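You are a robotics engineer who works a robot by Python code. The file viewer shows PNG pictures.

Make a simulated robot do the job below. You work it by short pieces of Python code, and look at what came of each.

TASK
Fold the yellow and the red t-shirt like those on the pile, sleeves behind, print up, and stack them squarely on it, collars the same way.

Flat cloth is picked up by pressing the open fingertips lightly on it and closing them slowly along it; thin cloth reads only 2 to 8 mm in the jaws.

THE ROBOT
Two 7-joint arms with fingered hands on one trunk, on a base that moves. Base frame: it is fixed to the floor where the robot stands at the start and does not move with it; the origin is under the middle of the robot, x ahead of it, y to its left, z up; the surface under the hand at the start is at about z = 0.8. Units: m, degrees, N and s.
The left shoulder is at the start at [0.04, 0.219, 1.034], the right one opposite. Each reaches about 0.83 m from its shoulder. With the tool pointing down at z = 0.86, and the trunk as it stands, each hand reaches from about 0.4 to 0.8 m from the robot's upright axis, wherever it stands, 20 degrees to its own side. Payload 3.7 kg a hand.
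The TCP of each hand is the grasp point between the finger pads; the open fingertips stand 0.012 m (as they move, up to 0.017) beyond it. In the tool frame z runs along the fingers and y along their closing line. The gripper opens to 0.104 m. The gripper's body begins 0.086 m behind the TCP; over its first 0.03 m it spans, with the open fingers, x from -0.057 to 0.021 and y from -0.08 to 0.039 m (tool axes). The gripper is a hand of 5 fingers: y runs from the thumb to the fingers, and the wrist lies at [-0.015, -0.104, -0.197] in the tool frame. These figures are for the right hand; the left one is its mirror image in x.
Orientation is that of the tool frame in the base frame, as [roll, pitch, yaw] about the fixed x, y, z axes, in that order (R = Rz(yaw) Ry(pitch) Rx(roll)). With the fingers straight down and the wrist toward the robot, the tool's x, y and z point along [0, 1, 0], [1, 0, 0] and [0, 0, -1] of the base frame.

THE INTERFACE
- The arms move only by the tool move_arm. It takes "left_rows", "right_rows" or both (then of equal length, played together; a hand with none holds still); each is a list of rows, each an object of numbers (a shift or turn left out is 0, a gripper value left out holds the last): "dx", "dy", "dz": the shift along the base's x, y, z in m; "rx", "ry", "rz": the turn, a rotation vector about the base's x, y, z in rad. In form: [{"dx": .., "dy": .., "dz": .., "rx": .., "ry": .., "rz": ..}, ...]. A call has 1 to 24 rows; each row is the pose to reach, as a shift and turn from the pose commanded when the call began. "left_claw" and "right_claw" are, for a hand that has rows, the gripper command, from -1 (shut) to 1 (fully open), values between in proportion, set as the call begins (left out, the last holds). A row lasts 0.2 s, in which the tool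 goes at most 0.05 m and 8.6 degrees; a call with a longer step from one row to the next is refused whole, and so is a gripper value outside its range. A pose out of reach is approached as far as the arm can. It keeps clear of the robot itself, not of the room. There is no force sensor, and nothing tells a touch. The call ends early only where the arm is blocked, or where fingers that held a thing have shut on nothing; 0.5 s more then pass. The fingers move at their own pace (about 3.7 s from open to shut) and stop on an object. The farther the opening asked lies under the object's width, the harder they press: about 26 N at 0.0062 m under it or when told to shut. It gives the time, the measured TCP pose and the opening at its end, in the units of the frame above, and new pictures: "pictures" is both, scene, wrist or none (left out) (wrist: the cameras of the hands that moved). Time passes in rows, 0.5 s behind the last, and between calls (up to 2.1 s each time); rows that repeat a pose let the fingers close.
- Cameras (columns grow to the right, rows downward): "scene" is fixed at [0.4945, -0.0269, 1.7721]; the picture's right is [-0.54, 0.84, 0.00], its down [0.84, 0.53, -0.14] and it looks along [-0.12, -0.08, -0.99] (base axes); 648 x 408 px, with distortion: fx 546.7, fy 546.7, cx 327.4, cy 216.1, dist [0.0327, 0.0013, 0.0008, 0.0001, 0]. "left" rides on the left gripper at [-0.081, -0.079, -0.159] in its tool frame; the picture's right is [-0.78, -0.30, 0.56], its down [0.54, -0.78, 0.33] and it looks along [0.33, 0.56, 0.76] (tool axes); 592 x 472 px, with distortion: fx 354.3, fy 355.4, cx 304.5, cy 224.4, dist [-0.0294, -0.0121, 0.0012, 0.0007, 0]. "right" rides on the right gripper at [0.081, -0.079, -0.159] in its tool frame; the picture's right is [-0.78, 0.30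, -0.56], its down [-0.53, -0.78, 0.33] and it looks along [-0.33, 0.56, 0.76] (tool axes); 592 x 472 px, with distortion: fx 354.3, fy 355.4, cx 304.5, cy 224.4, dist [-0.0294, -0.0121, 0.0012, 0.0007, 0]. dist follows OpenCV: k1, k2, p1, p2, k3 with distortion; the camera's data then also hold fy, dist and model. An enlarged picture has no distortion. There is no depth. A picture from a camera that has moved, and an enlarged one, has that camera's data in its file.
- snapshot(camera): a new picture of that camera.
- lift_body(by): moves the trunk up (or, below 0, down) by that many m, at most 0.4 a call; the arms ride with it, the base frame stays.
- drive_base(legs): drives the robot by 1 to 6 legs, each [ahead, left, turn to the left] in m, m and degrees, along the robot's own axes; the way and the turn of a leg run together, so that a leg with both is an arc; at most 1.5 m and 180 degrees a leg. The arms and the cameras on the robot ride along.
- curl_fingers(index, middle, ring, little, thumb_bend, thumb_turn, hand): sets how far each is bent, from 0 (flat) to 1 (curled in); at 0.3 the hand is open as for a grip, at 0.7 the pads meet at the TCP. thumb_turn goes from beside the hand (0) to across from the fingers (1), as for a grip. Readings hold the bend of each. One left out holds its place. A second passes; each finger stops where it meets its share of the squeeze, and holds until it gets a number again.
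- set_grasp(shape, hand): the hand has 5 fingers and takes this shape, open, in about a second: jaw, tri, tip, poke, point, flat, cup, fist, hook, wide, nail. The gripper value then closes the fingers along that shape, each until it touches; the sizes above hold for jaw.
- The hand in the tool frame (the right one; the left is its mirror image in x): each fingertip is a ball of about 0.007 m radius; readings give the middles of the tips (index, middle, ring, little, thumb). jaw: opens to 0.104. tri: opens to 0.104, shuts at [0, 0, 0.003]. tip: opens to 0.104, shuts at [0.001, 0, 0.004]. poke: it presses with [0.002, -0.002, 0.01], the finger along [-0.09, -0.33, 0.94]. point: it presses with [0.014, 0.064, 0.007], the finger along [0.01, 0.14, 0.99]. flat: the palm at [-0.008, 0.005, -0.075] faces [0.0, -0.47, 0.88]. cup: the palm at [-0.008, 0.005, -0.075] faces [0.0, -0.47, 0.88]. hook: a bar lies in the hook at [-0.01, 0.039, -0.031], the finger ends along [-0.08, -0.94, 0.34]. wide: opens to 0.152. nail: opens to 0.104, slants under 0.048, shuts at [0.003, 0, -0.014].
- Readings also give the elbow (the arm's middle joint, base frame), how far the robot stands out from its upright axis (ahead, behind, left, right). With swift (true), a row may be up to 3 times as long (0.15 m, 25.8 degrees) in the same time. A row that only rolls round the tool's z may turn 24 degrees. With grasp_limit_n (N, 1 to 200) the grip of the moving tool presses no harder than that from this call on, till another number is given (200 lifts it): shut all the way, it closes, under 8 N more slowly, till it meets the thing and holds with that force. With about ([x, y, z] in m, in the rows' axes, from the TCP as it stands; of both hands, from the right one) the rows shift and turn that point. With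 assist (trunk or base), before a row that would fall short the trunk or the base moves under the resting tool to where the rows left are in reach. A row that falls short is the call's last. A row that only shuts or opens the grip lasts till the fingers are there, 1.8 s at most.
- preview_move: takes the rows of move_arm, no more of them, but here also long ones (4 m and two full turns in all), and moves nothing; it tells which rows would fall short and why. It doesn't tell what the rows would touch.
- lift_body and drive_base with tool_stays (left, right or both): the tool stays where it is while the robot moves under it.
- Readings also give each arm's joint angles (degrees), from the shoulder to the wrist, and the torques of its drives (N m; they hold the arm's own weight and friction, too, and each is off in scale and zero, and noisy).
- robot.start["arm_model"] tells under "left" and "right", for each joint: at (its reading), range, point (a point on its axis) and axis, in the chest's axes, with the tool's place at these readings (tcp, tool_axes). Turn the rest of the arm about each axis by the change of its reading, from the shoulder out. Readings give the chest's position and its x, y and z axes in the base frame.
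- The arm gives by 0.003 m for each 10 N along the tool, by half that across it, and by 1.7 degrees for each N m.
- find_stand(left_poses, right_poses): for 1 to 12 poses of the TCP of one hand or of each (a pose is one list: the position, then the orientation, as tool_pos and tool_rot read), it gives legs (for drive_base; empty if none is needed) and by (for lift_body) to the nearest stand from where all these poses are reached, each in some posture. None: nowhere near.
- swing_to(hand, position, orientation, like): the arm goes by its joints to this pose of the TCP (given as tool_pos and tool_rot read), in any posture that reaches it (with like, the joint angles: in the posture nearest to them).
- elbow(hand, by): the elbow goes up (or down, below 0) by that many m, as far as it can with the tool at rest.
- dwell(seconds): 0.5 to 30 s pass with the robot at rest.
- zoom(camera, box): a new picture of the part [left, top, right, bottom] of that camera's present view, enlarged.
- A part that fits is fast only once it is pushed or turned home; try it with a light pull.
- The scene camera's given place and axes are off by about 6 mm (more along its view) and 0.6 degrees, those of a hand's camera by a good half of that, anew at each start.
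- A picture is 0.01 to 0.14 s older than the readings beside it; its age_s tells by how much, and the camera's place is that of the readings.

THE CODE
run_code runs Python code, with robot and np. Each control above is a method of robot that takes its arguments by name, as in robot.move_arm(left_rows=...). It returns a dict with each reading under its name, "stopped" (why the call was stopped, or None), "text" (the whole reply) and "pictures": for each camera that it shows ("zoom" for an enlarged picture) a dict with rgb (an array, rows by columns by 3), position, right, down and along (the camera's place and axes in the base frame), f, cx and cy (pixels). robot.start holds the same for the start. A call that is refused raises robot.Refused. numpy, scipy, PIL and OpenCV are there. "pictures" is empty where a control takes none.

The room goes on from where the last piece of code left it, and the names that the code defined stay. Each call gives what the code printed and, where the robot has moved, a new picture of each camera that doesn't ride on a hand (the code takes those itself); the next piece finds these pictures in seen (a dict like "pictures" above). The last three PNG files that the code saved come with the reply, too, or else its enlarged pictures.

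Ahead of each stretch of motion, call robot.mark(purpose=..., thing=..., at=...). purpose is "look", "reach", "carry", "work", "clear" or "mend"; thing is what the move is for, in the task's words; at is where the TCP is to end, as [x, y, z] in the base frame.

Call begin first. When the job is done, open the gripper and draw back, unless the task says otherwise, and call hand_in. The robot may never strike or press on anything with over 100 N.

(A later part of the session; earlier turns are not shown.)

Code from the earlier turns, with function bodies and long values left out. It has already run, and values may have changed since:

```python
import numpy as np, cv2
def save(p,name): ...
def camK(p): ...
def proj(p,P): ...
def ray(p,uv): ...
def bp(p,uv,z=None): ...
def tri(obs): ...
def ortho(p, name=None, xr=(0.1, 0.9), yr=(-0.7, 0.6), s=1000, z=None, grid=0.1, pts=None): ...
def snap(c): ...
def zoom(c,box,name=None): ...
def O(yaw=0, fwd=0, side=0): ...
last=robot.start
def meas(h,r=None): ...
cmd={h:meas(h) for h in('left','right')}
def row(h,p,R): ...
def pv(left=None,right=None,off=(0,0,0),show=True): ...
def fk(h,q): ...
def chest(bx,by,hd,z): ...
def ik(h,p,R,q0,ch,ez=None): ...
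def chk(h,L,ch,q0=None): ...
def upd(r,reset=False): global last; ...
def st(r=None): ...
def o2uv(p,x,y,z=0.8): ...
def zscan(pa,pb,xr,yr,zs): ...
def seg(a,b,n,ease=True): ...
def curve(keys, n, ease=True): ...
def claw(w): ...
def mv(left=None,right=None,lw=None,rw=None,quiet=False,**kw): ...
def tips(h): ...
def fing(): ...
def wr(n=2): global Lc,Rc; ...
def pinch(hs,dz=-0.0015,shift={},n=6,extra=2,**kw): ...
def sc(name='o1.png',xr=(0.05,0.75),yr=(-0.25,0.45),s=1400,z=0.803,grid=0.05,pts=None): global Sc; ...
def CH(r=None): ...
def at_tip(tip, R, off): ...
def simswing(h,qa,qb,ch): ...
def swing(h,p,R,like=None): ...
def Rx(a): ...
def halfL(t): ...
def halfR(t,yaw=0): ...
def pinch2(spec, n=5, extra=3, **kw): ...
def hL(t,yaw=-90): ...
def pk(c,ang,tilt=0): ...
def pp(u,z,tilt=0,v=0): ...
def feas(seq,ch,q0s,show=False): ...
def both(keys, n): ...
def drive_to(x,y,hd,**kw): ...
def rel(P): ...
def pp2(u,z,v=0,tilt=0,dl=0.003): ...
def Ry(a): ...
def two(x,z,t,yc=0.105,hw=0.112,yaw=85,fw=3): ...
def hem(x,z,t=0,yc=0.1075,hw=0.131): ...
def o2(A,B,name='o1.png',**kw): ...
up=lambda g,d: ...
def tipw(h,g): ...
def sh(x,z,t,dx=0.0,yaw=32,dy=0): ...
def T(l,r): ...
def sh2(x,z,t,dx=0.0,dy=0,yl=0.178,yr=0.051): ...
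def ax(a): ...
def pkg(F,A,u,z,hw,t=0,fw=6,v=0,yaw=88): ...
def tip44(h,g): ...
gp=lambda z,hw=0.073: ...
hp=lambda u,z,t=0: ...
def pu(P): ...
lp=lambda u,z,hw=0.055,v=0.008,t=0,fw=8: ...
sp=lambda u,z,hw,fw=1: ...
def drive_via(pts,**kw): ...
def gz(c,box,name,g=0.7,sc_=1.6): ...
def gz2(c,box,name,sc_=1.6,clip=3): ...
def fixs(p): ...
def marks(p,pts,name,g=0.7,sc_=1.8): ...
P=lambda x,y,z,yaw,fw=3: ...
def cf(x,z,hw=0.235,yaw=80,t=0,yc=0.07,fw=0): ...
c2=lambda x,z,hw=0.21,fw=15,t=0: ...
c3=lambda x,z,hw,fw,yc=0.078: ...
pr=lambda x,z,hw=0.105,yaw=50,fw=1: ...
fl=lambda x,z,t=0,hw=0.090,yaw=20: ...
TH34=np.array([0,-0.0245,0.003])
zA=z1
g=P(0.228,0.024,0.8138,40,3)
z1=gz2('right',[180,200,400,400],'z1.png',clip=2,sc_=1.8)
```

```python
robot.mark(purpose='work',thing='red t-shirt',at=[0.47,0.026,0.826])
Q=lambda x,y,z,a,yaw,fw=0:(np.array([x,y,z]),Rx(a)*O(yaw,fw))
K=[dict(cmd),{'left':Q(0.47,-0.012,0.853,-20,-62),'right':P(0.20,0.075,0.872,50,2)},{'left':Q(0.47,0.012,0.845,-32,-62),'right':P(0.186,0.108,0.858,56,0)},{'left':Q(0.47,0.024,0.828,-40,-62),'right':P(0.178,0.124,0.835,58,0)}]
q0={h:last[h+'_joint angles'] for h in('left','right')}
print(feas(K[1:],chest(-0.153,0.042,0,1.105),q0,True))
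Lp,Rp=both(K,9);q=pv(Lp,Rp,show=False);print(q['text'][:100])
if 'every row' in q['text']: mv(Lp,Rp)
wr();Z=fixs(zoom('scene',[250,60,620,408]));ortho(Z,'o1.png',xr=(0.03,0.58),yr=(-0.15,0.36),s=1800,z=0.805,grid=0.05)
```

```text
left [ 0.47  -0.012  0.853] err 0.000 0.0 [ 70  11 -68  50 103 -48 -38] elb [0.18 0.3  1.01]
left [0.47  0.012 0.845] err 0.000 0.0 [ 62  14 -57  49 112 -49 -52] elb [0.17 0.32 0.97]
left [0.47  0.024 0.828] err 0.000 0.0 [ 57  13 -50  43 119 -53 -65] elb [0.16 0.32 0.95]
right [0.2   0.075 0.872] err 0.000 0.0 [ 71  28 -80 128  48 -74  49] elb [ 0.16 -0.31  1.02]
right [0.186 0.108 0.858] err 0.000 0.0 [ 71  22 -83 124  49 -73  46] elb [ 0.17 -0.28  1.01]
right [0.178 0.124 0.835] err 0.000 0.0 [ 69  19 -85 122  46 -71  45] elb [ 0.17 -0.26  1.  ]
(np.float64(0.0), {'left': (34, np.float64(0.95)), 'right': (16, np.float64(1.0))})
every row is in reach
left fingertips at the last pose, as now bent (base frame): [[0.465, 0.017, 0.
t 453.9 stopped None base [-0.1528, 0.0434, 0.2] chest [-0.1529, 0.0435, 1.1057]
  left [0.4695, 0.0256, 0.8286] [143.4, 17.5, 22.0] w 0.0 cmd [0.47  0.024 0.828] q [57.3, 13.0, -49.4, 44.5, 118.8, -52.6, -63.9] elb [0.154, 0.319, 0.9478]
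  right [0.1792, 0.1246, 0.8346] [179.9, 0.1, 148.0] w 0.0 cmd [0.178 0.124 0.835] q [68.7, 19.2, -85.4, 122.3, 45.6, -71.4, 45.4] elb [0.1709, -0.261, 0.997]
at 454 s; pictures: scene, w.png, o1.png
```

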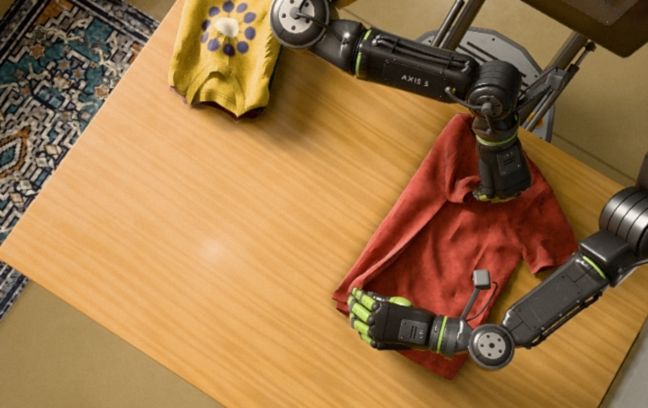

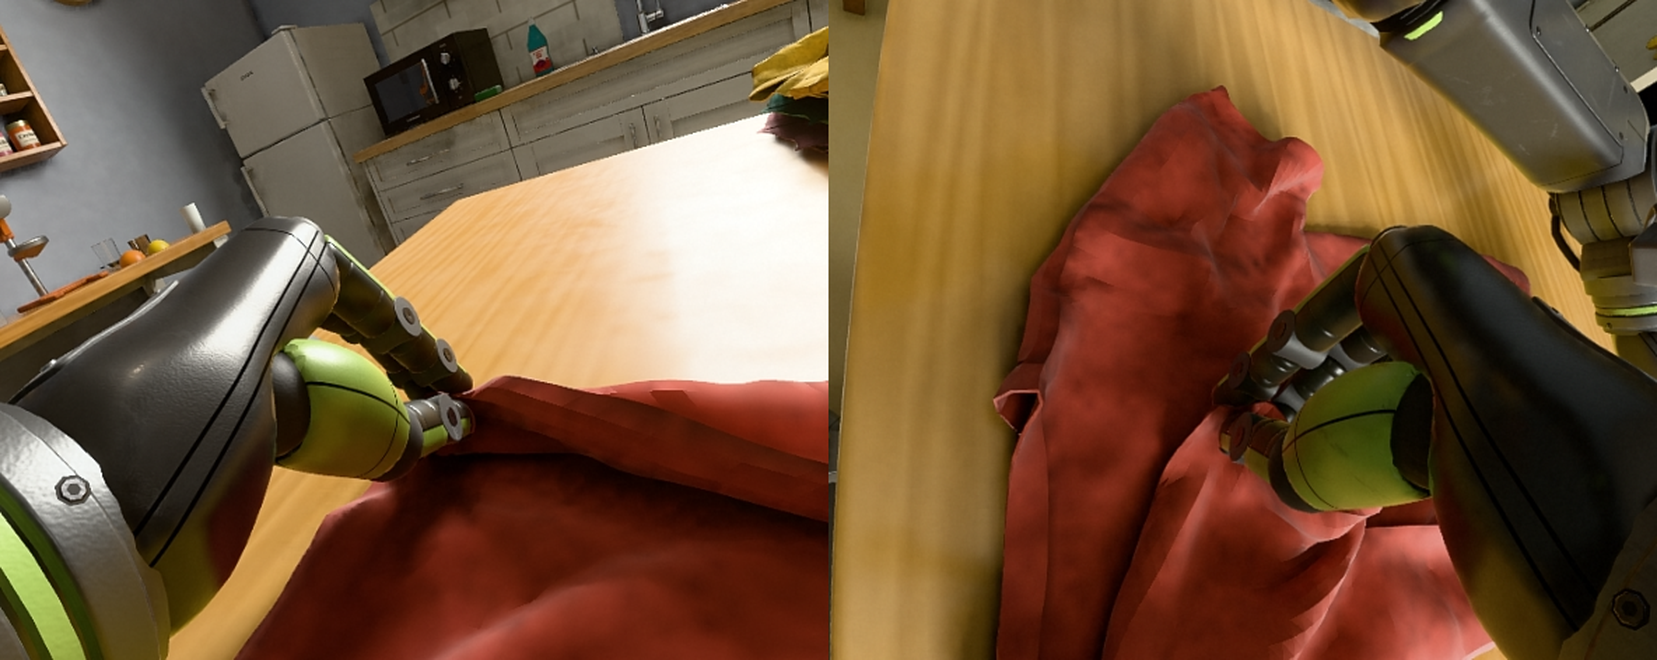

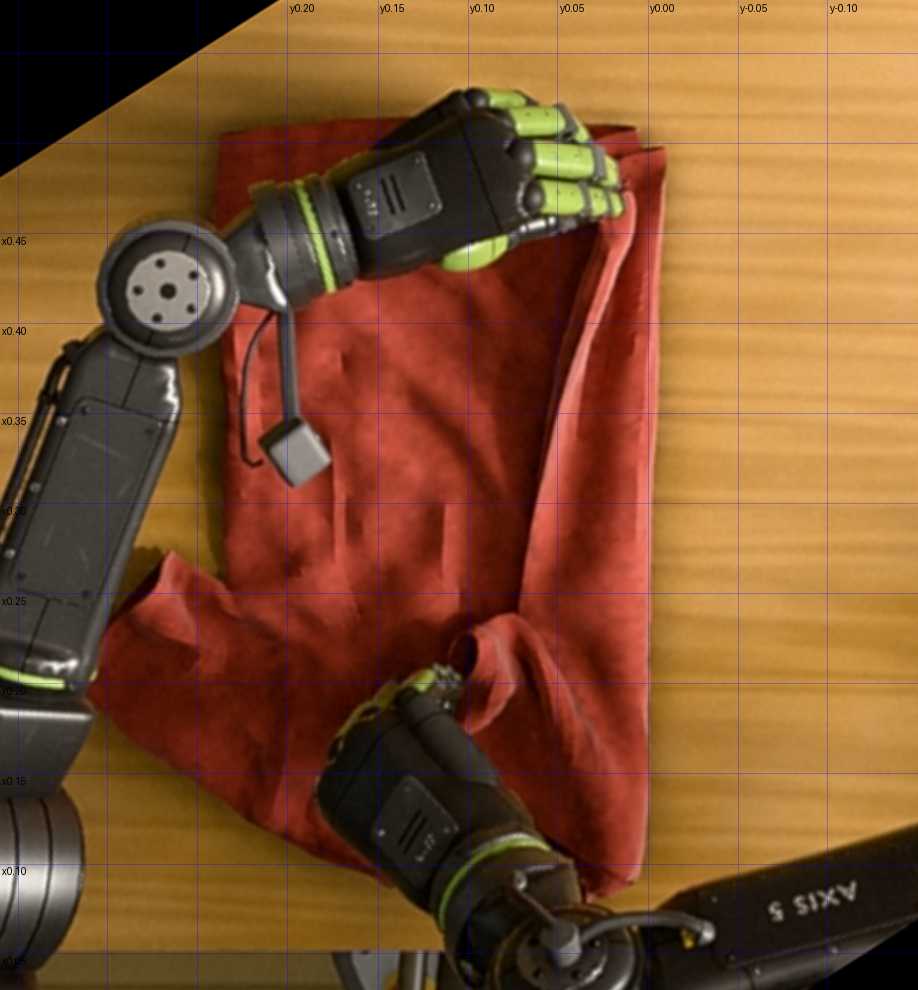

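```python
Lp,Rp=both([dict(cmd),{'left':Q(0.47,0.033,0.823,-42,-62),'right':P(0.178,0.125,0.824,58,0)}],2);mv(Lp,Rp,quiet=True)
robot.mark(purpose='clear',thing='red t-shirt',at=[0.40,0.24,0.93])
K=[dict(cmd),{'left':Q(0.47,0.066,0.823,-36,-62),'right':P(0.182,0.132,0.84,58,0)},{'left':Q(0.465,0.11,0.86,-22,-62),'right':P(0.20,0.11,0.90,58,1)},{'left':P(0.36,0.24,0.93,-65,2),'right':P(0.30,0.04,0.94,58,2)}]
Lp,Rp=both(K,13);Lp=[cmd['left']]*3+Lp;Rp=[cmd['right']]*3+Rp
q=pv(Lp,Rp,show=False);print(q['text'][:100])
if 'every row' in q['text']: mv(Lp,Rp,0.03,0.032)
robot.mark(purpose='reach',thing='red t-shirt',at=[0.21,0.3,0.81])
drive_to(-0.14,0.135,0)
wr();Z=fixs(zoom('scene',[250,60,620,408]));ortho(Z,'o1.png',xr=(0.03,0.58),yr=(-0.1,0.38),s=1800,z=0.805,grid=0.05)
```

```text
every row is in reach
left fingertips at the last pose, as now bent (base frame): [[0.356, 0.235, 0.
t 459.8 stopped None base [-0.1528, 0.0434, 0.2] chest [-0.153, 0.0439, 1.1037]
  left [0.3592, 0.2409, 0.9298] [178.0, 0.1, 25.0] w 0.0319 cmd [0.36 0.24 0.93] q [75.9, 53.2, -66.0, 93.3, 100.4, -68.3, -29.1] elb [0.0843, 0.505, 1.062]
  right [0.3, 0.0409, 0.9393] [178.0, -0.1, 148.0] w 0.0327 cmd [0.3  0.04 0.94] q [80.2, 32.8, -72.3, 109.5, 74.7, -66.9, 18.0] elb [0.159, -0.332, 1.063]
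t 461.6 stopped None base [-0.1446, 0.1329, -0.5] chest [-0.1399, 0.1366, 1.1036]
  left [0.3732, 0.3316, 0.9306] [178.0, 0.2, 24.8] w 0.0319 cmd [0.3732 0.3316 0.9306] q [75.9, 53.2, -65.9, 93.3, 100.5, -68.4, -29.1] elb [0.1, 0.5969, 1.062]
  right [0.3127, 0.1315, 0.9396] [178.0, -0.1, 147.7] w 0.0327 cmd [0.3127 0.1315 0.9396] q [80.2, 32.8, -72.3, 109.6, 74.7, -67.0, 18.1] elb [0.1701, -0.2409, 1.0629]
at 462 s; pictures: scene, w.png, o1.png
```

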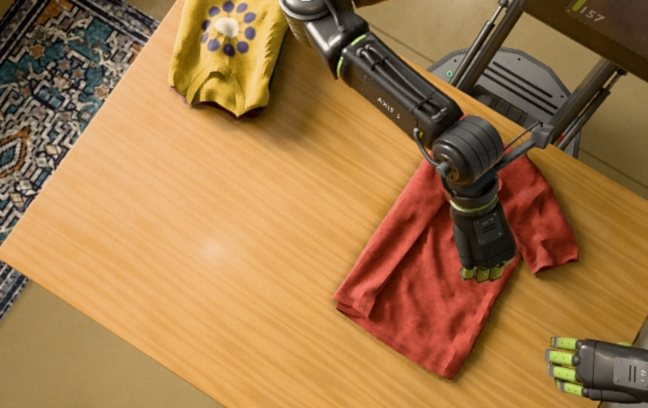

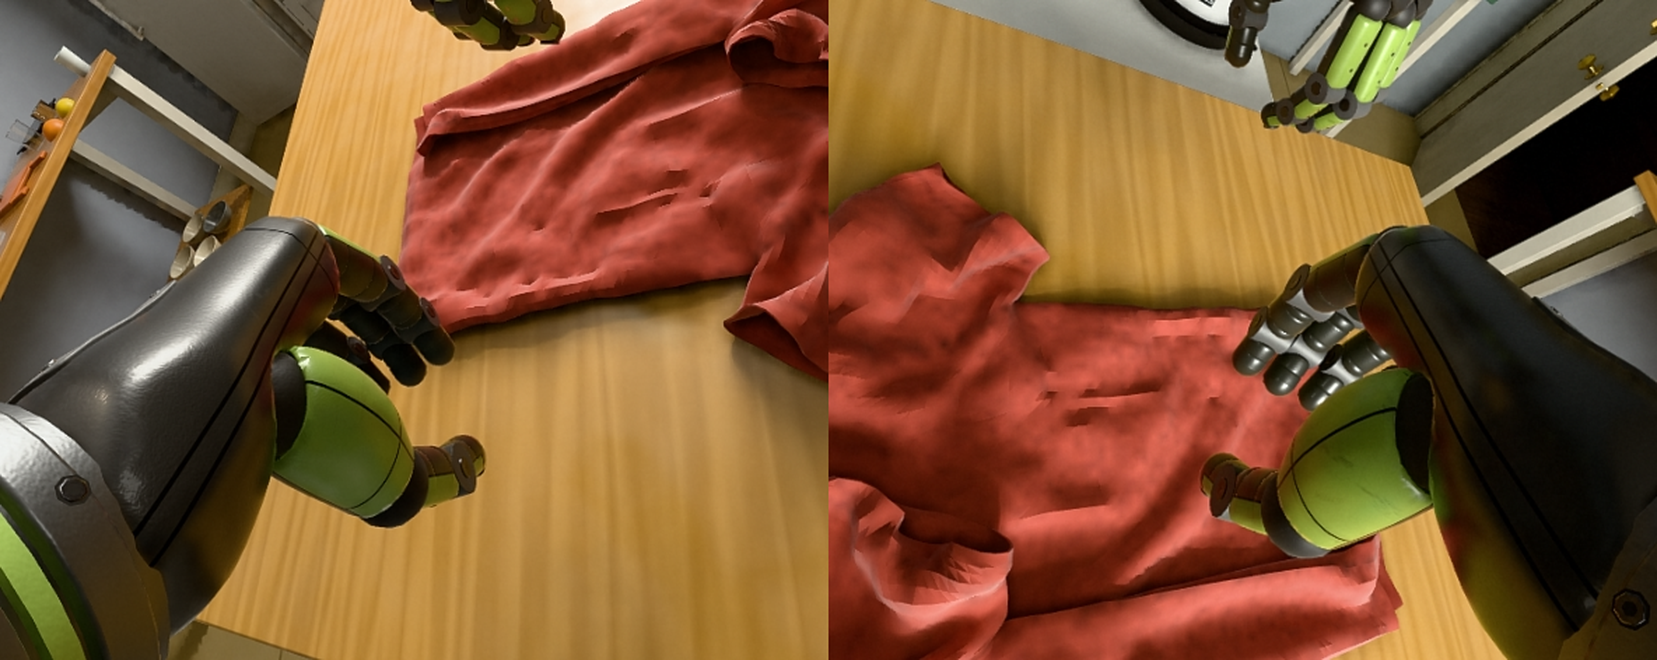

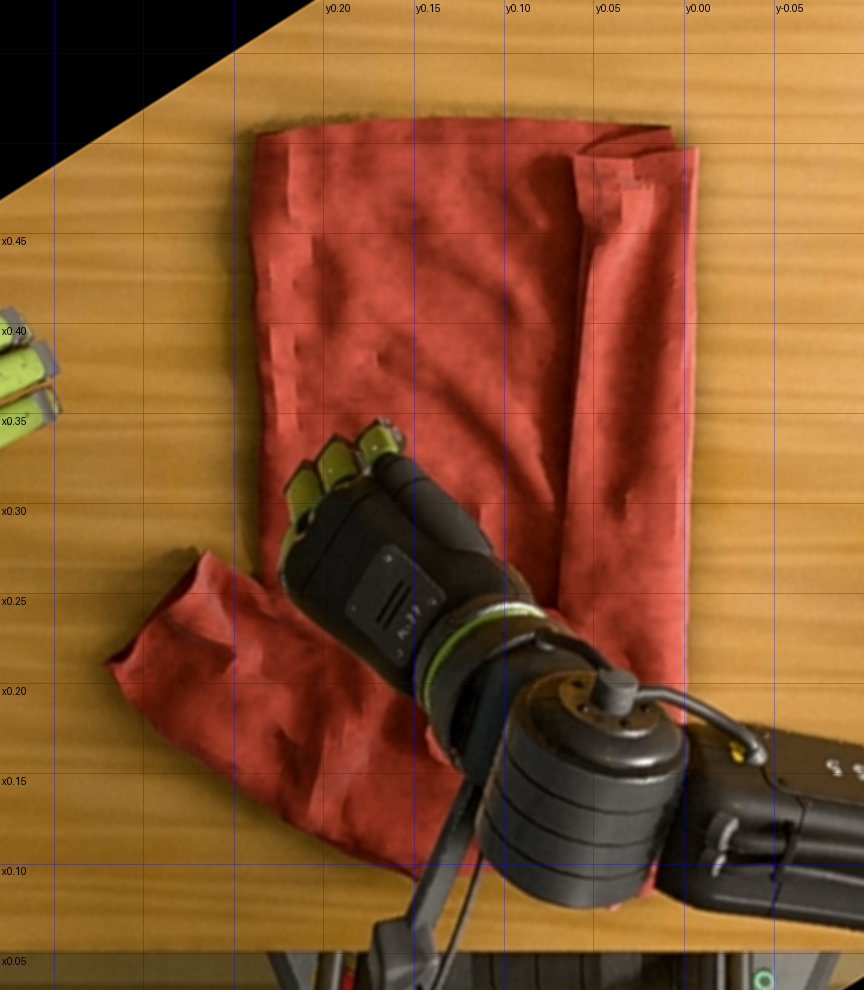

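```python
GL=(at_tip([0.237,0.316,0.8045],O(-115,3),TH34),O(-115,3));GR=(at_tip([0.469,0.211,0.8045],O(62,0),TH34),O(62,0));print(GL[0],GR[0])
K=[dict(cmd),{'left':P(0.27,0.32,0.91,-95,3),'right':P(0.41,0.17,0.92,60,1)},{'left':up(GL,0.045),'right':up(GR,0.045)}]
q0={h:last[h+'_joint angles'] for h in('left','right')}
print(feas(K[1:]+[{'left':GL,'right':GR}],chest(-0.14,0.137,0,1.104),q0,True))
Lp,Rp=both(K,10);q=pv(Lp,Rp,show=False);print(q['text'][:100])
if 'every row' in q['text']: mv(Lp,Rp,0.034,0.034)
wr()
o2((Lc,(0.16,0.29),(0.2,0.36),0.806,list(tipw('left',GL))),(Rc,(0.42,0.54),(0.14,0.30),0.803,list(tipw('right',GR))),'o1.png',s=4800,grid=0.02)
```

```text
[0.2267264  0.29396819 0.80877812] [0.48050205 0.23263222 0.8075    ]
left [0.27 0.32 0.91] err 0.000 0.0 [ 69  58 -64 105 113 -76 -53] elb [0.07 0.62 1.05]
left [0.227 0.294 0.854] err 0.000 0.0 [ 64  54 -67 107 113 -79 -68] elb [0.08 0.6  1.02]
left [0.227 0.294 0.809] err 0.000 0.0 [ 60  53 -70 104 109 -75 -72] elb [0.08 0.6  1.01]
right [0.41 0.17 0.92] err 0.000 0.0 [ 80  19 -73  80  79 -64  -2] elb [ 0.2  -0.17  1.06]
right [0.481 0.233 0.852] err 0.000 0.0 [ 78  -4 -71  38  83 -58 -26] elb [ 0.21 -0.04  1.05]
right [0.481 0.233 0.808] err 0.000 0.0 [ 74  -6 -72  33  83 -54 -31] elb [ 0.2  -0.03  1.03]
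(np.float64(0.0), {'left': (36, np.float64(1.01)), 'right': (17, np.float64(1.03))})
every row is in reach
left fingertips at the last pose, as now bent (base frame): [[0.212, 0.276, 0.
t 464.2 stopped None base [-0.1447, 0.1328, -0.5] chest [-0.1397, 0.1368, 1.1034]
  left [0.2267, 0.2934, 0.8537] [177.0, 0.1, -25.0] w 0.0343 cmd [0.2267 0.294  0.8538] q [64.2, 54.1, -67.3, 107.3, 112.6, -78.9, -67.1] elb [0.0829, 0.5999, 1.023]
  right [0.4808, 0.2322, 0.8522] [-179.9, -0.2, 152.0] w 0.0343 cmd [0.4805 0.2326 0.8525] q [79.3, -4.1, -74.5, 38.1, 86.1, -57.4, -26.1] elb [0.2073, -0.043, 1.0509]
at 464 s; pictures: scene, w.png, o1.png
```

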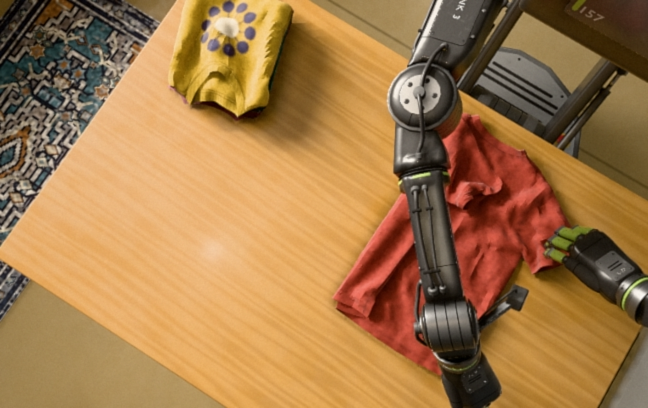

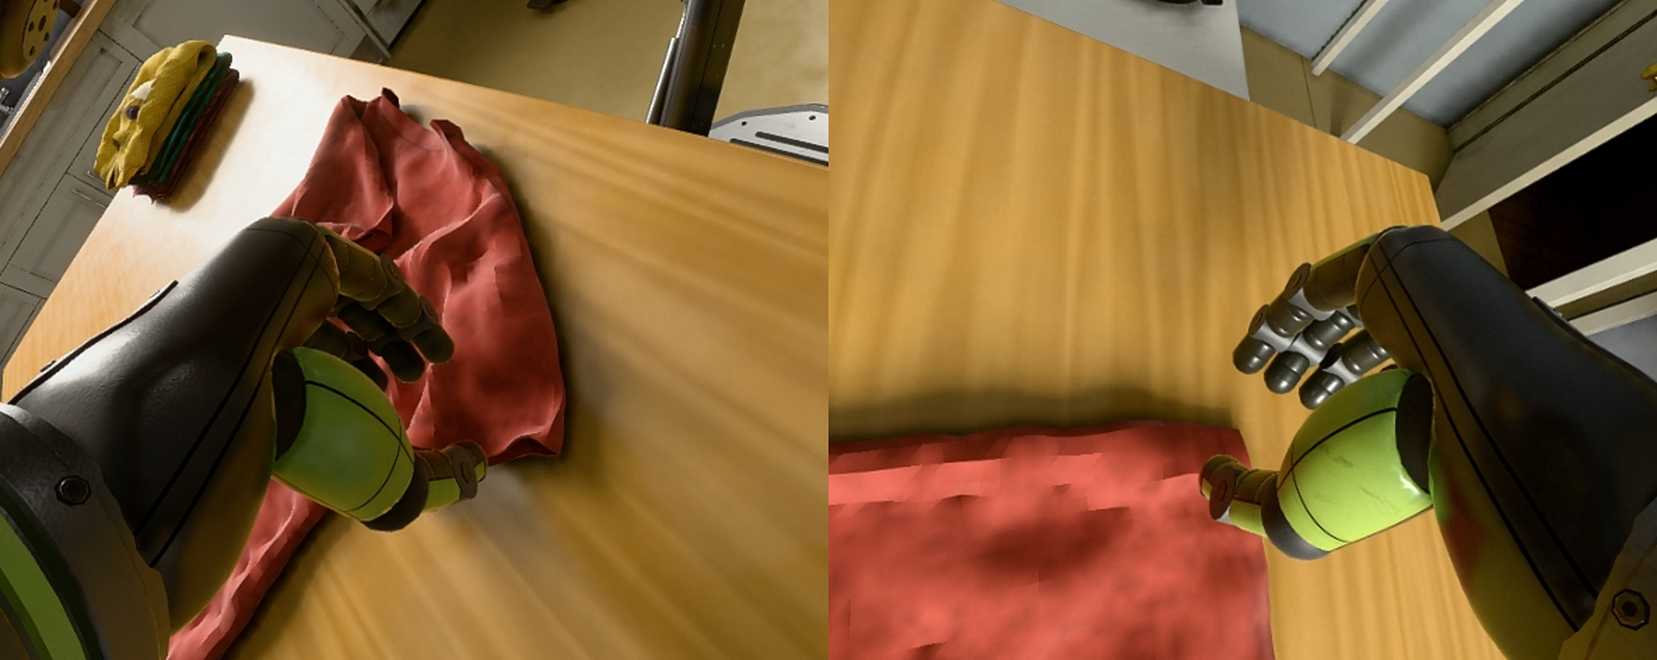

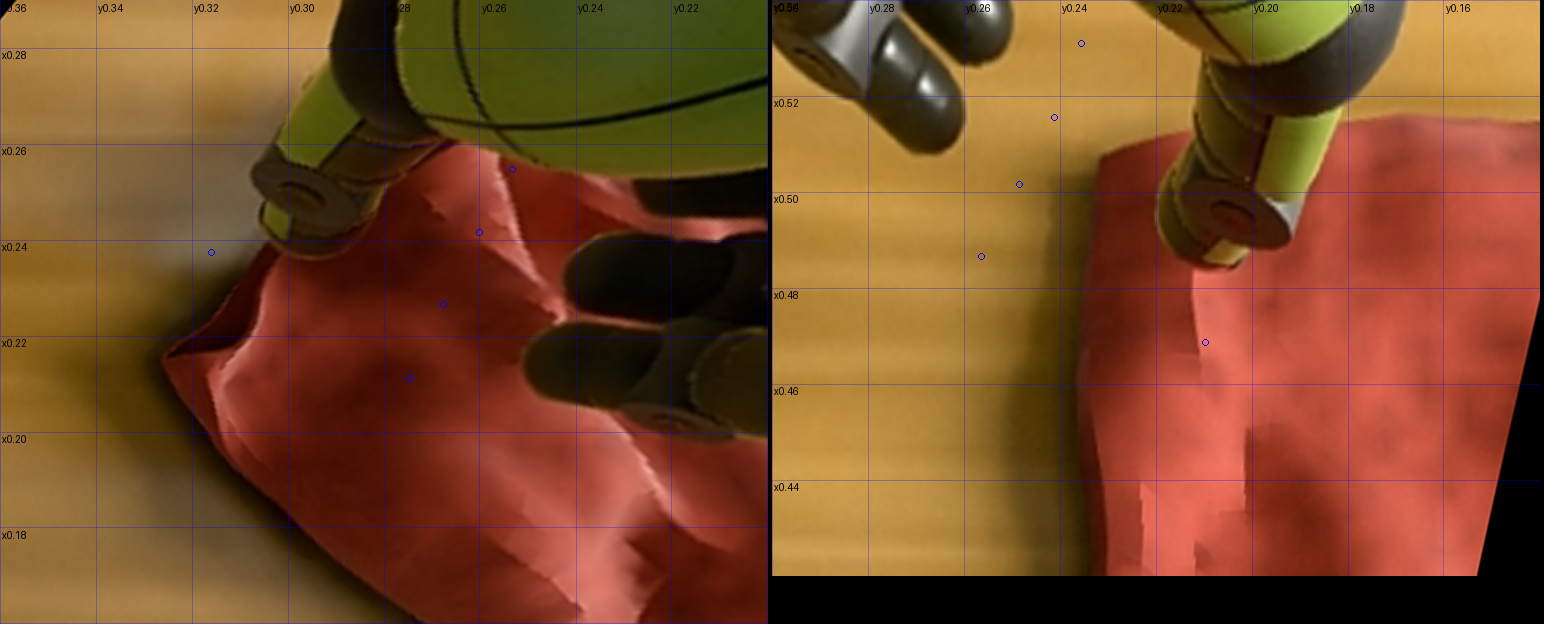

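```python
GL=(GL[0]+[0.001,0.002,-0.0015],GL[1]);GR=(GR[0]+[0.004,-0.003,-0.0003],GR[1])
Lp,Rp=both([dict(cmd),{'left':GL,'right':GR}],3);mv(Lp,Rp,quiet=True);print(tips('left'));print(tips('right'))
robot.mark(purpose='work',thing='red t-shirt',at=[0.205,0.088,0.83])
pinch2({'left':(-0.0005,0.012),'right':(-0.0005,-0.014)},6,3,quiet=True);print(tips('left'));print(tips('right'))
A={'left':(cmd['left'][0]+[-0.002,-0.012,0.04],O(-112,3)),'right':(cmd['right'][0]+[0,-0.006,0.028],O(62,6))}
Lp,Rp=both([dict(cmd),A],3);mv(Lp,Rp);wr()
```

```text
[[0.2118 0.2765 0.8067]
 [0.2272 0.2697 0.8058]
 [0.2421 0.2621 0.8099]
 [0.2552 0.2551 0.8215]
 [0.2378 0.3169 0.8039]]
[[0.4911 0.2535 0.8038]
 [0.5061 0.2455 0.8037]
 [0.5199 0.2384 0.8068]
 [0.5356 0.2326 0.8189]
 [0.4727 0.208  0.805 ]]
[[0.2149 0.2825 0.8041]
 [0.2282 0.279  0.8037]
 [0.2476 0.274  0.8085]
 [0.2615 0.2642 0.8212]
 [0.2259 0.291  0.8039]]
[[0.4732 0.2214 0.8046]
 [0.4853 0.2157 0.8029]
 [0.5025 0.2026 0.8085]
 [0.5167 0.1964 0.8202]
 [0.4738 0.2129 0.8055]]
t 468.9 stopped None base [-0.1447, 0.1328, -0.5] chest [-0.1401, 0.1366, 1.1036]
  left [0.2203, 0.2732, 0.8469] [176.7, -0.1, -22.1] w 0.0 cmd [0.2207 0.2731 0.8468] q [62.3, 53.0, -67.0, 110.1, 109.6, -75.1, -61.9] elb [0.0851, 0.5961, 1.016]
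  right [0.4779, 0.2105, 0.8344] [174.1, 0.0, 152.0] w 0.0 cmd [0.4779 0.2113 0.8347] q [76.9, 5.7, -80.2, 50.9, 91.1, -47.8, -24.6] elb [0.2071, -0.0971, 1.0361]
at 469 s; pictures: scene, w.png
```

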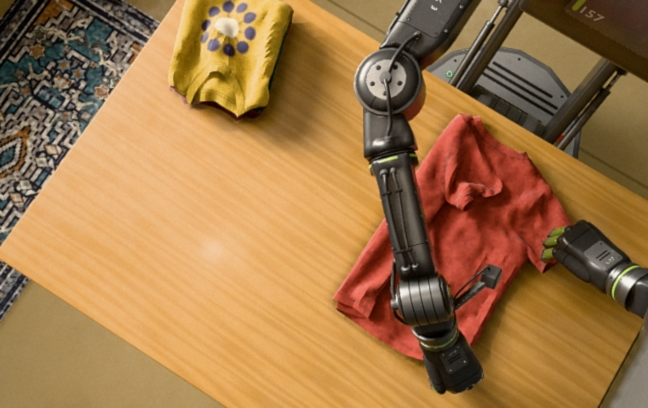

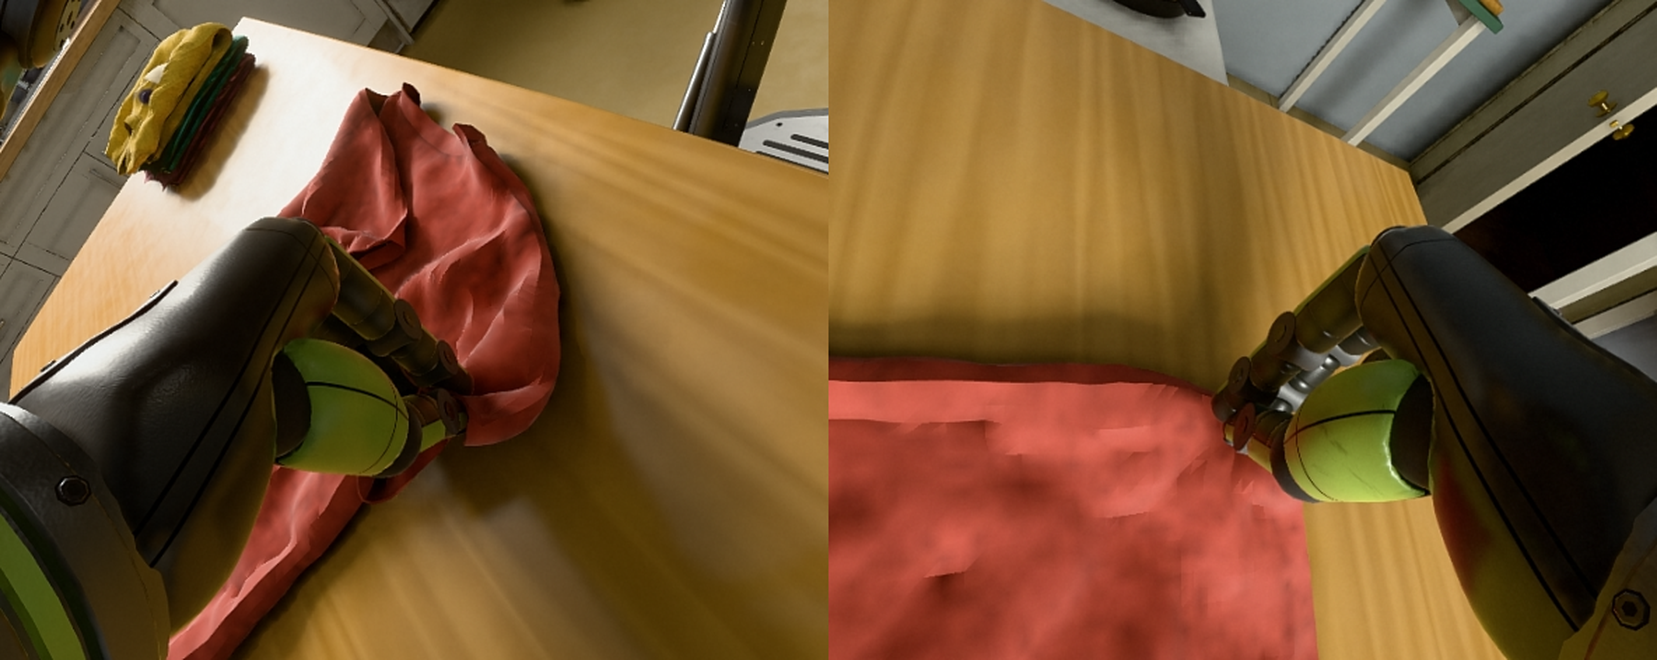

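```python
K=[dict(cmd),{'left':Q(0.216,0.225,0.89,4,-100,2),'right':Q(0.477,0.192,0.848,12,62)},{'left':Q(0.212,0.17,0.905,10,-88,1),'right':Q(0.477,0.172,0.853,22,62)},{'left':Q(0.207,0.118,0.88,16,-76),'right':Q(0.477,0.15,0.845,33,62)},{'left':Q(0.204,0.092,0.843,20,-70),'right':Q(0.477,0.139,0.828,40,62)}]
q0={h:last[h+'_joint angles'] for h in('left','right')}
print(feas(K[1:],chest(-0.14,0.137,0,1.104),q0,True))
Lp,Rp=both(K,11);q=pv(Lp,Rp,show=False);print(q['text'][:100])
if 'every row' in q['text']: mv(Lp,Rp)
wr();Z=fixs(zoom('scene',[250,60,620,408]));ortho(Z,'o1.png',xr=(0.03,0.58),yr=(-0.1,0.38),s=1800,z=0.805,grid=0.05)
```

```text
left [0.216 0.225 0.89 ] err 0.000 0.0 [ 70  47 -68 117 100 -73 -34] elb [0.12 0.57 1.03]
left [0.212 0.17  0.905] err 0.000 0.0 [ 76  35 -72 119  88 -76  -6] elb [0.16 0.52 1.05]
left [0.207 0.118 0.88 ] err 0.000 0.0 [ 78  21 -79 117  73 -82  16] elb [0.19 0.45 1.04]
left [0.204 0.092 0.843] err 0.000 0.0 [ 76  14 -84 113  64 -84  25] elb [0.2  0.41 1.03]
right [0.477 0.192 0.848] err 0.000 0.0 [ 74  10 -75  52  98 -49 -31] elb [ 0.2  -0.12  1.03]
right [0.477 0.172 0.853] err 0.000 0.0 [ 69  15 -67  55 105 -48 -39] elb [ 0.19 -0.15  1.  ]
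right [0.477 0.15  0.845] err 0.000 0.0 [ 61  17 -57  53 114 -49 -53] elb [ 0.17 -0.16  0.97]
right [0.477 0.139 0.828] err 0.000 0.0 [ 57  16 -50  47 120 -53 -64] elb [ 0.16 -0.15  0.94]
(np.float64(0.0), {'left': (25, np.float64(1.03)), 'right': (33, np.float64(0.94))})
every row is in reach
left fingertips at the last pose, as now bent (base frame): [[0.199, 0.087, 0.
t 472.5 stopped None base [-0.1447, 0.1328, -0.5] chest [-0.1397, 0.1351, 1.103]
  left [0.2038, 0.0918, 0.8429] [-161.2, -6.7, 18.8] w 0.0 cmd [0.204 0.092 0.843] q [79.3, 14.6, -87.2, 113.9, 66.1, -81.2, 27.2] elb [0.2051, 0.414, 1.046]
  right [0.4778, 0.1395, 0.8282] [143.6, -17.6, 157.4] w 0.0 cmd [0.477 0.139 0.828] q [57.2, 16.2, -52.2, 48.1, 121.5, -51.3, -62.8] elb [0.1631, -0.158, 0.9472]
at 473 s; pictures: scene, w.png, o1.png
```

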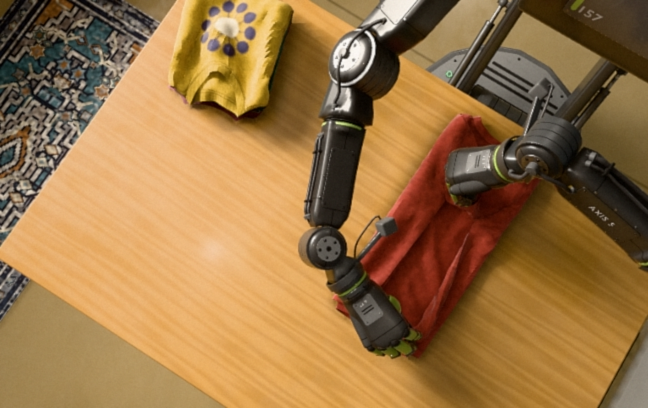

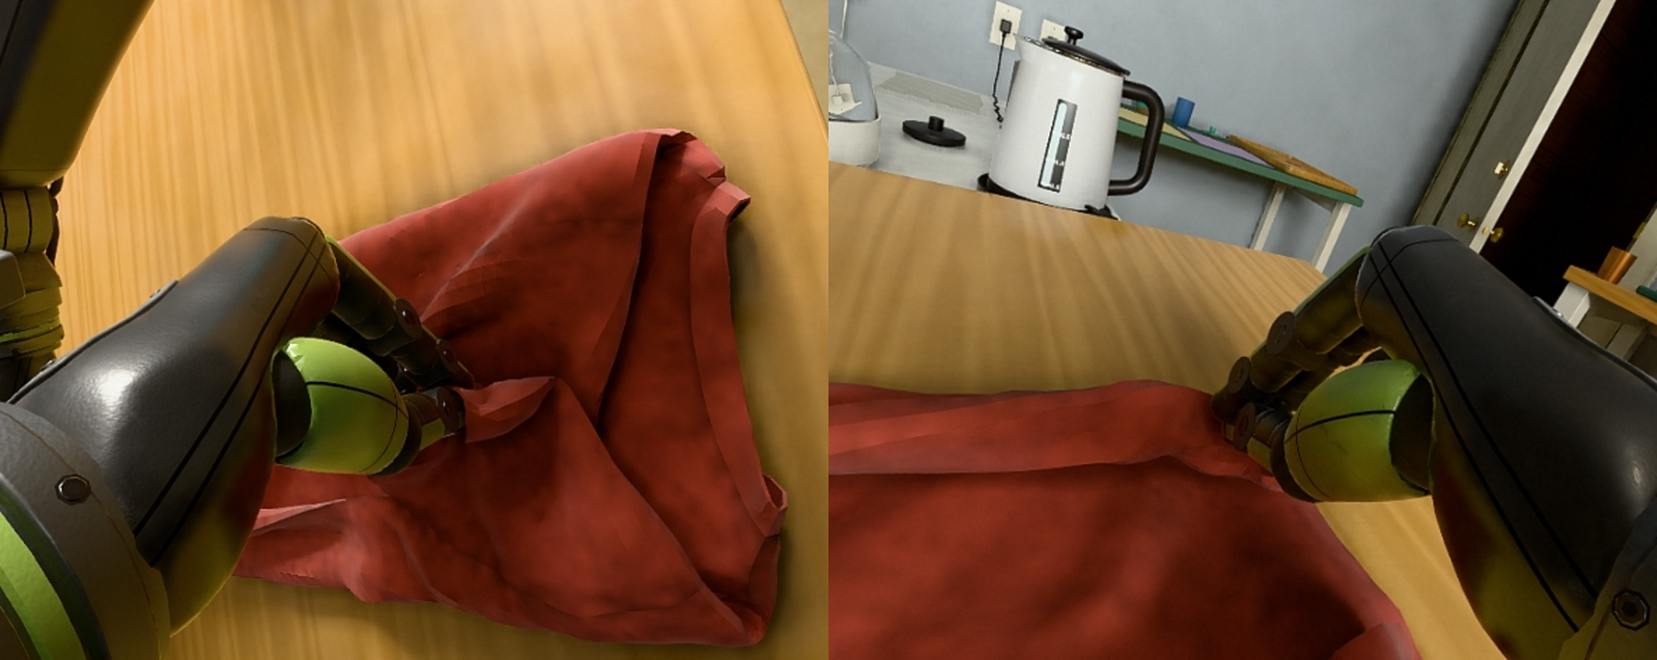

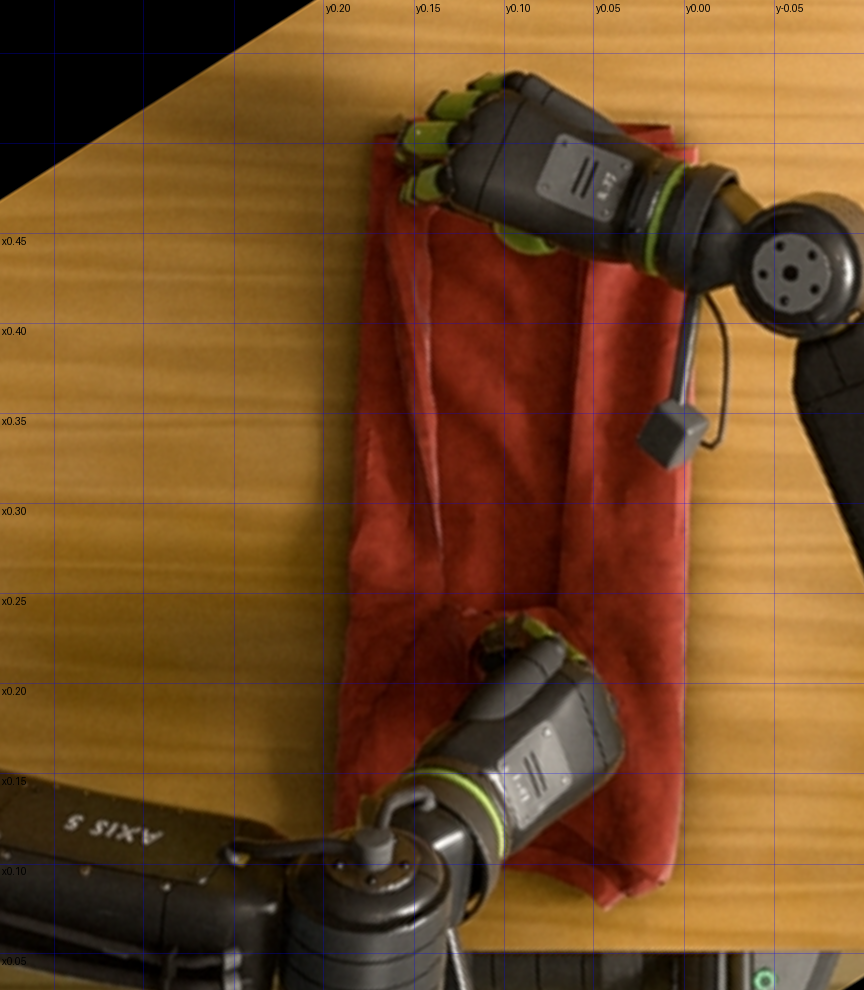

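```python
Lp,Rp=both([dict(cmd),{'left':Q(0.198,0.060,0.838,20,-70),'right':Q(0.477,0.134,0.823,42,62)}],3);q=pv(Lp,Rp,show=False);print(q['text'][:100])
if 'every row' in q['text']: mv(Lp,Rp)
wr();Z=fixs(zoom('scene',[250,60,620,408]));ortho(Z,'o1.png',xr=(0.03,0.58),yr=(-0.1,0.3),s=1800,z=0.808,grid=0.05)
ortho(Lc,'o2.png',xr=(0.05,0.32),yr=(-0.03,0.23),s=3000,z=0.808,grid=0.02)
```

```text
every row is in reach
left fingertips at the last pose, as now bent (base frame): [[0.193, 0.055, 0.
t 473.8 stopped None base [-0.1447, 0.1328, -0.5] chest [-0.1397, 0.1346, 1.103]
  left [0.1985, 0.0597, 0.8377] [-161.1, -6.8, 18.9] w 0.0 cmd [0.198 0.06  0.838] q [78.7, 8.6, -87.9, 109.7, 64.8, -81.6, 29.0] elb [0.209, 0.381, 1.042]
  right [0.4773, 0.1333, 0.8233] [141.5, -18.4, 158.6] w 0.0 cmd [0.477 0.134 0.823] q [56.2, 15.6, -49.9, 45.4, 123.4, -53.7, -66.5] elb [0.1611, -0.155, 0.942]
at 474 s; pictures: scene, w.png, o1.png, o2.png
```

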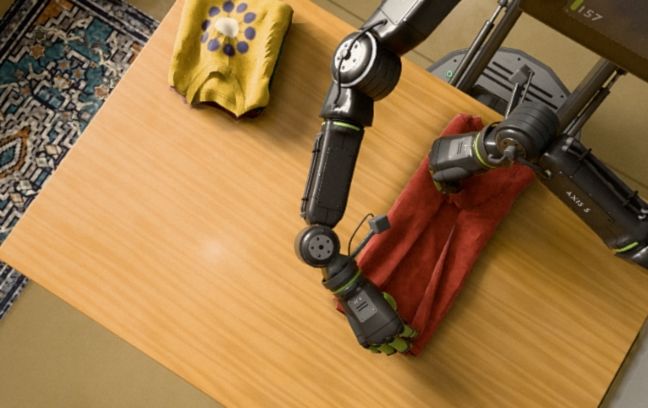

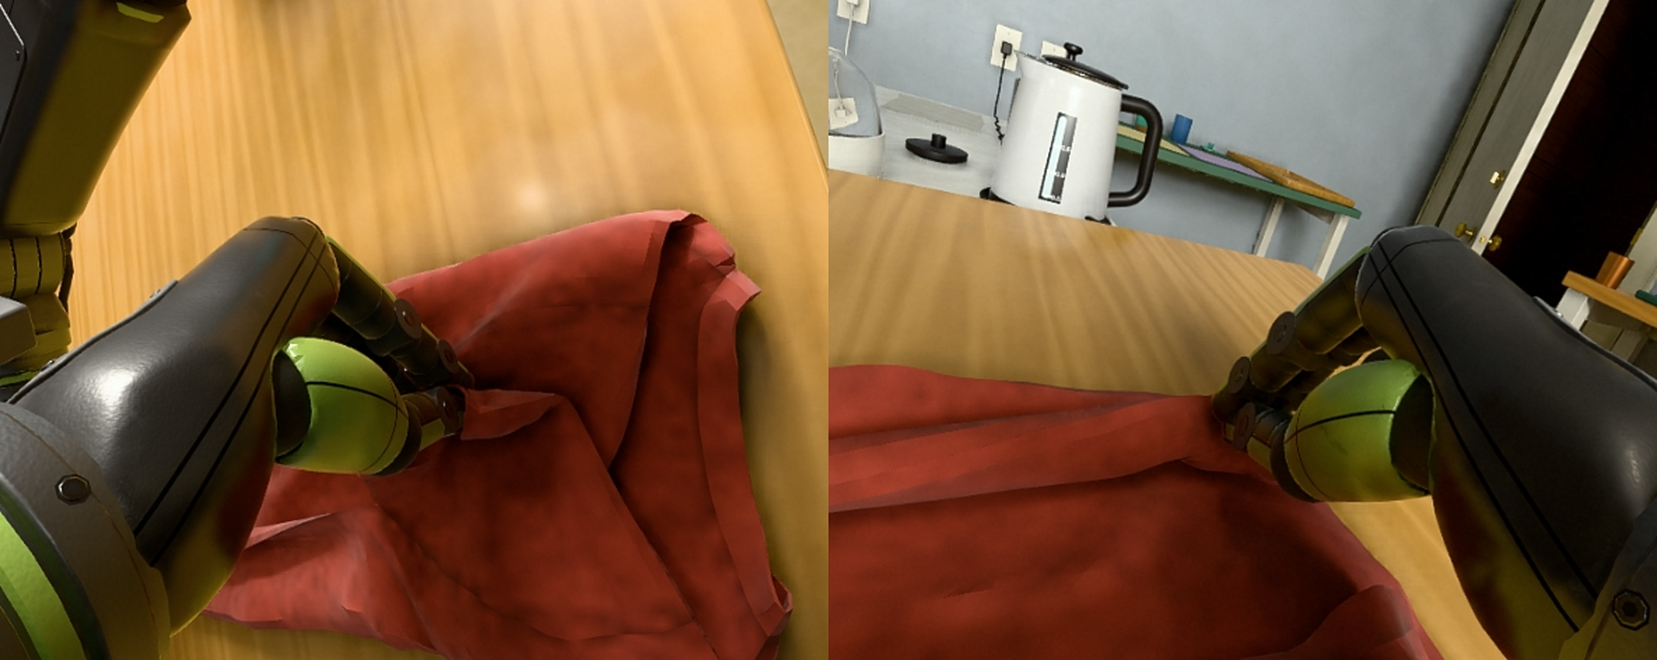

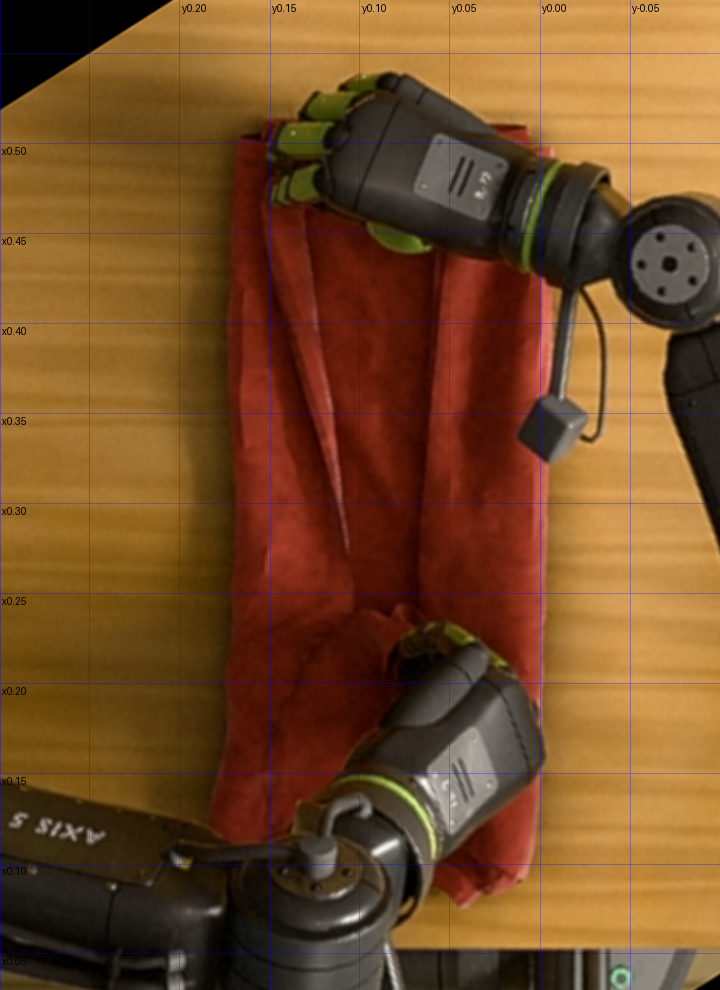

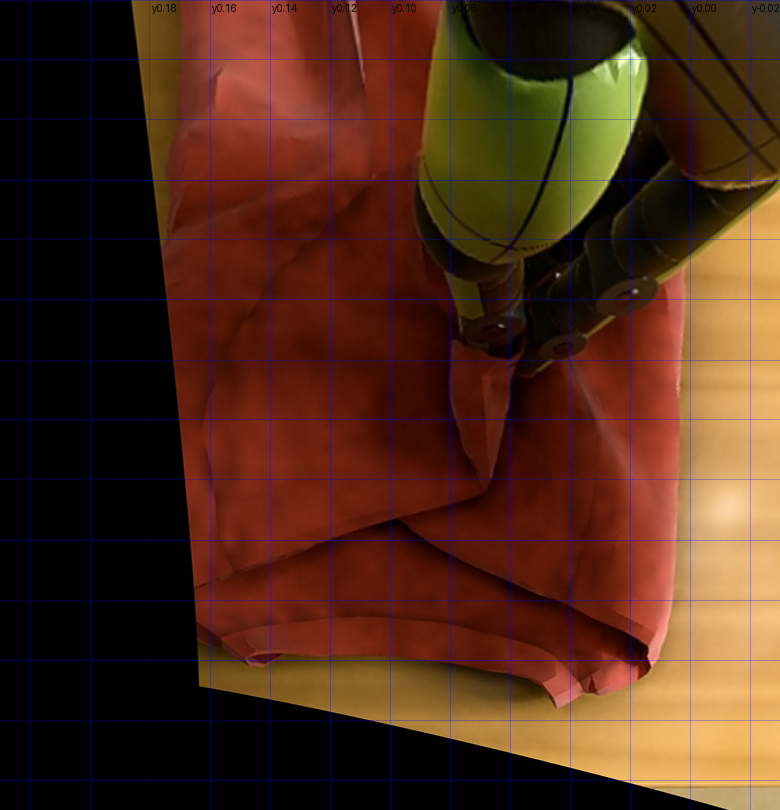

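```python
robot.mark(purpose='clear',thing='red t-shirt',at=[0.25,0.2,0.93])
K=[dict(cmd),{'left':Q(0.20,0.042,0.846,16,-70),'right':Q(0.477,0.10,0.823,36,62)},{'left':Q(0.21,0.09,0.91,6,-62),'right':Q(0.465,0.06,0.865,22,62)},{'left':P(0.24,0.19,0.925,-50,4),'right':P(0.36,0.045,0.925,54,3)},{'left':P(0.25,0.215,0.915,-46,5),'right':P(0.25,0.05,0.915,46,5)}]
Lp,Rp=both(K,16);Lp=[cmd['left']]*3+Lp;Rp=[cmd['right']]*3+Rp
q=pv(Lp,Rp,show=False);print(q['text'][:100])
if 'every row' in q['text']:
    mv(Lp,Rp,0.034,0.034)
    robot.mark(purpose='reach',thing='red t-shirt',at=[0.115,0.165,0.81])
    drive_to(-0.27,0.092,0)
wr();Z=fixs(zoom('scene',[250,60,620,408]));ortho(Z,'o1.png',xr=(0.03,0.58),yr=(-0.1,0.3),s=1800,z=0.808,grid=0.05)
o2((Lc,(0.04,0.26),(-0.04,0.22),0.806,None),(Rc,(0.04,0.26),(-0.04,0.22),0.806,None),'o2.png',s=3000,grid=0.02)
```

```text
every row is in reach
left fingertips at the last pose, as now bent (base frame): [[0.249, 0.206, 0.
t 478.9 stopped None base [-0.1447, 0.1328, -0.5] chest [-0.1413, 0.1354, 1.1042]
  left [0.2497, 0.2156, 0.9143] [175.0, 0.2, 43.8] w 0.0348 cmd [0.25  0.215 0.915] q [71.7, 52.0, -69.8, 133.1, 62.2, -66.2, 35.4] elb [0.101, 0.5921, 1.045]
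  right [0.2505, 0.0501, 0.9159] [174.7, -0.2, 135.9] w 0.0348 cmd [0.25  0.05  0.915] q [79.4, 53.8, -78.3, 133.0, 63.4, -61.1, 37.3] elb [0.096, -0.329, 1.071]
t 480.8 stopped None base [-0.2679, 0.097, 0.2] chest [-0.267, 0.0944, 1.1042]
  left [0.124, 0.1777, 0.9149] [174.9, 0.1, 44.4] w 0.0348 cmd [0.124  0.1777 0.9149] q [71.7, 51.9, -69.8, 133.0, 62.2, -66.3, 35.4] elb [-0.0281, 0.5529, 1.0449]
  right [0.1261, 0.0125, 0.916] [174.9, -0.1, 136.4] w 0.0348 cmd [0.1261 0.0125 0.916 ] q [79.5, 53.6, -78.3, 132.8, 63.6, -61.3, 37.1] elb [-0.0251, -0.367, 1.0709]
at 481 s; pictures: scene, w.png, o1.png, o2.png
```

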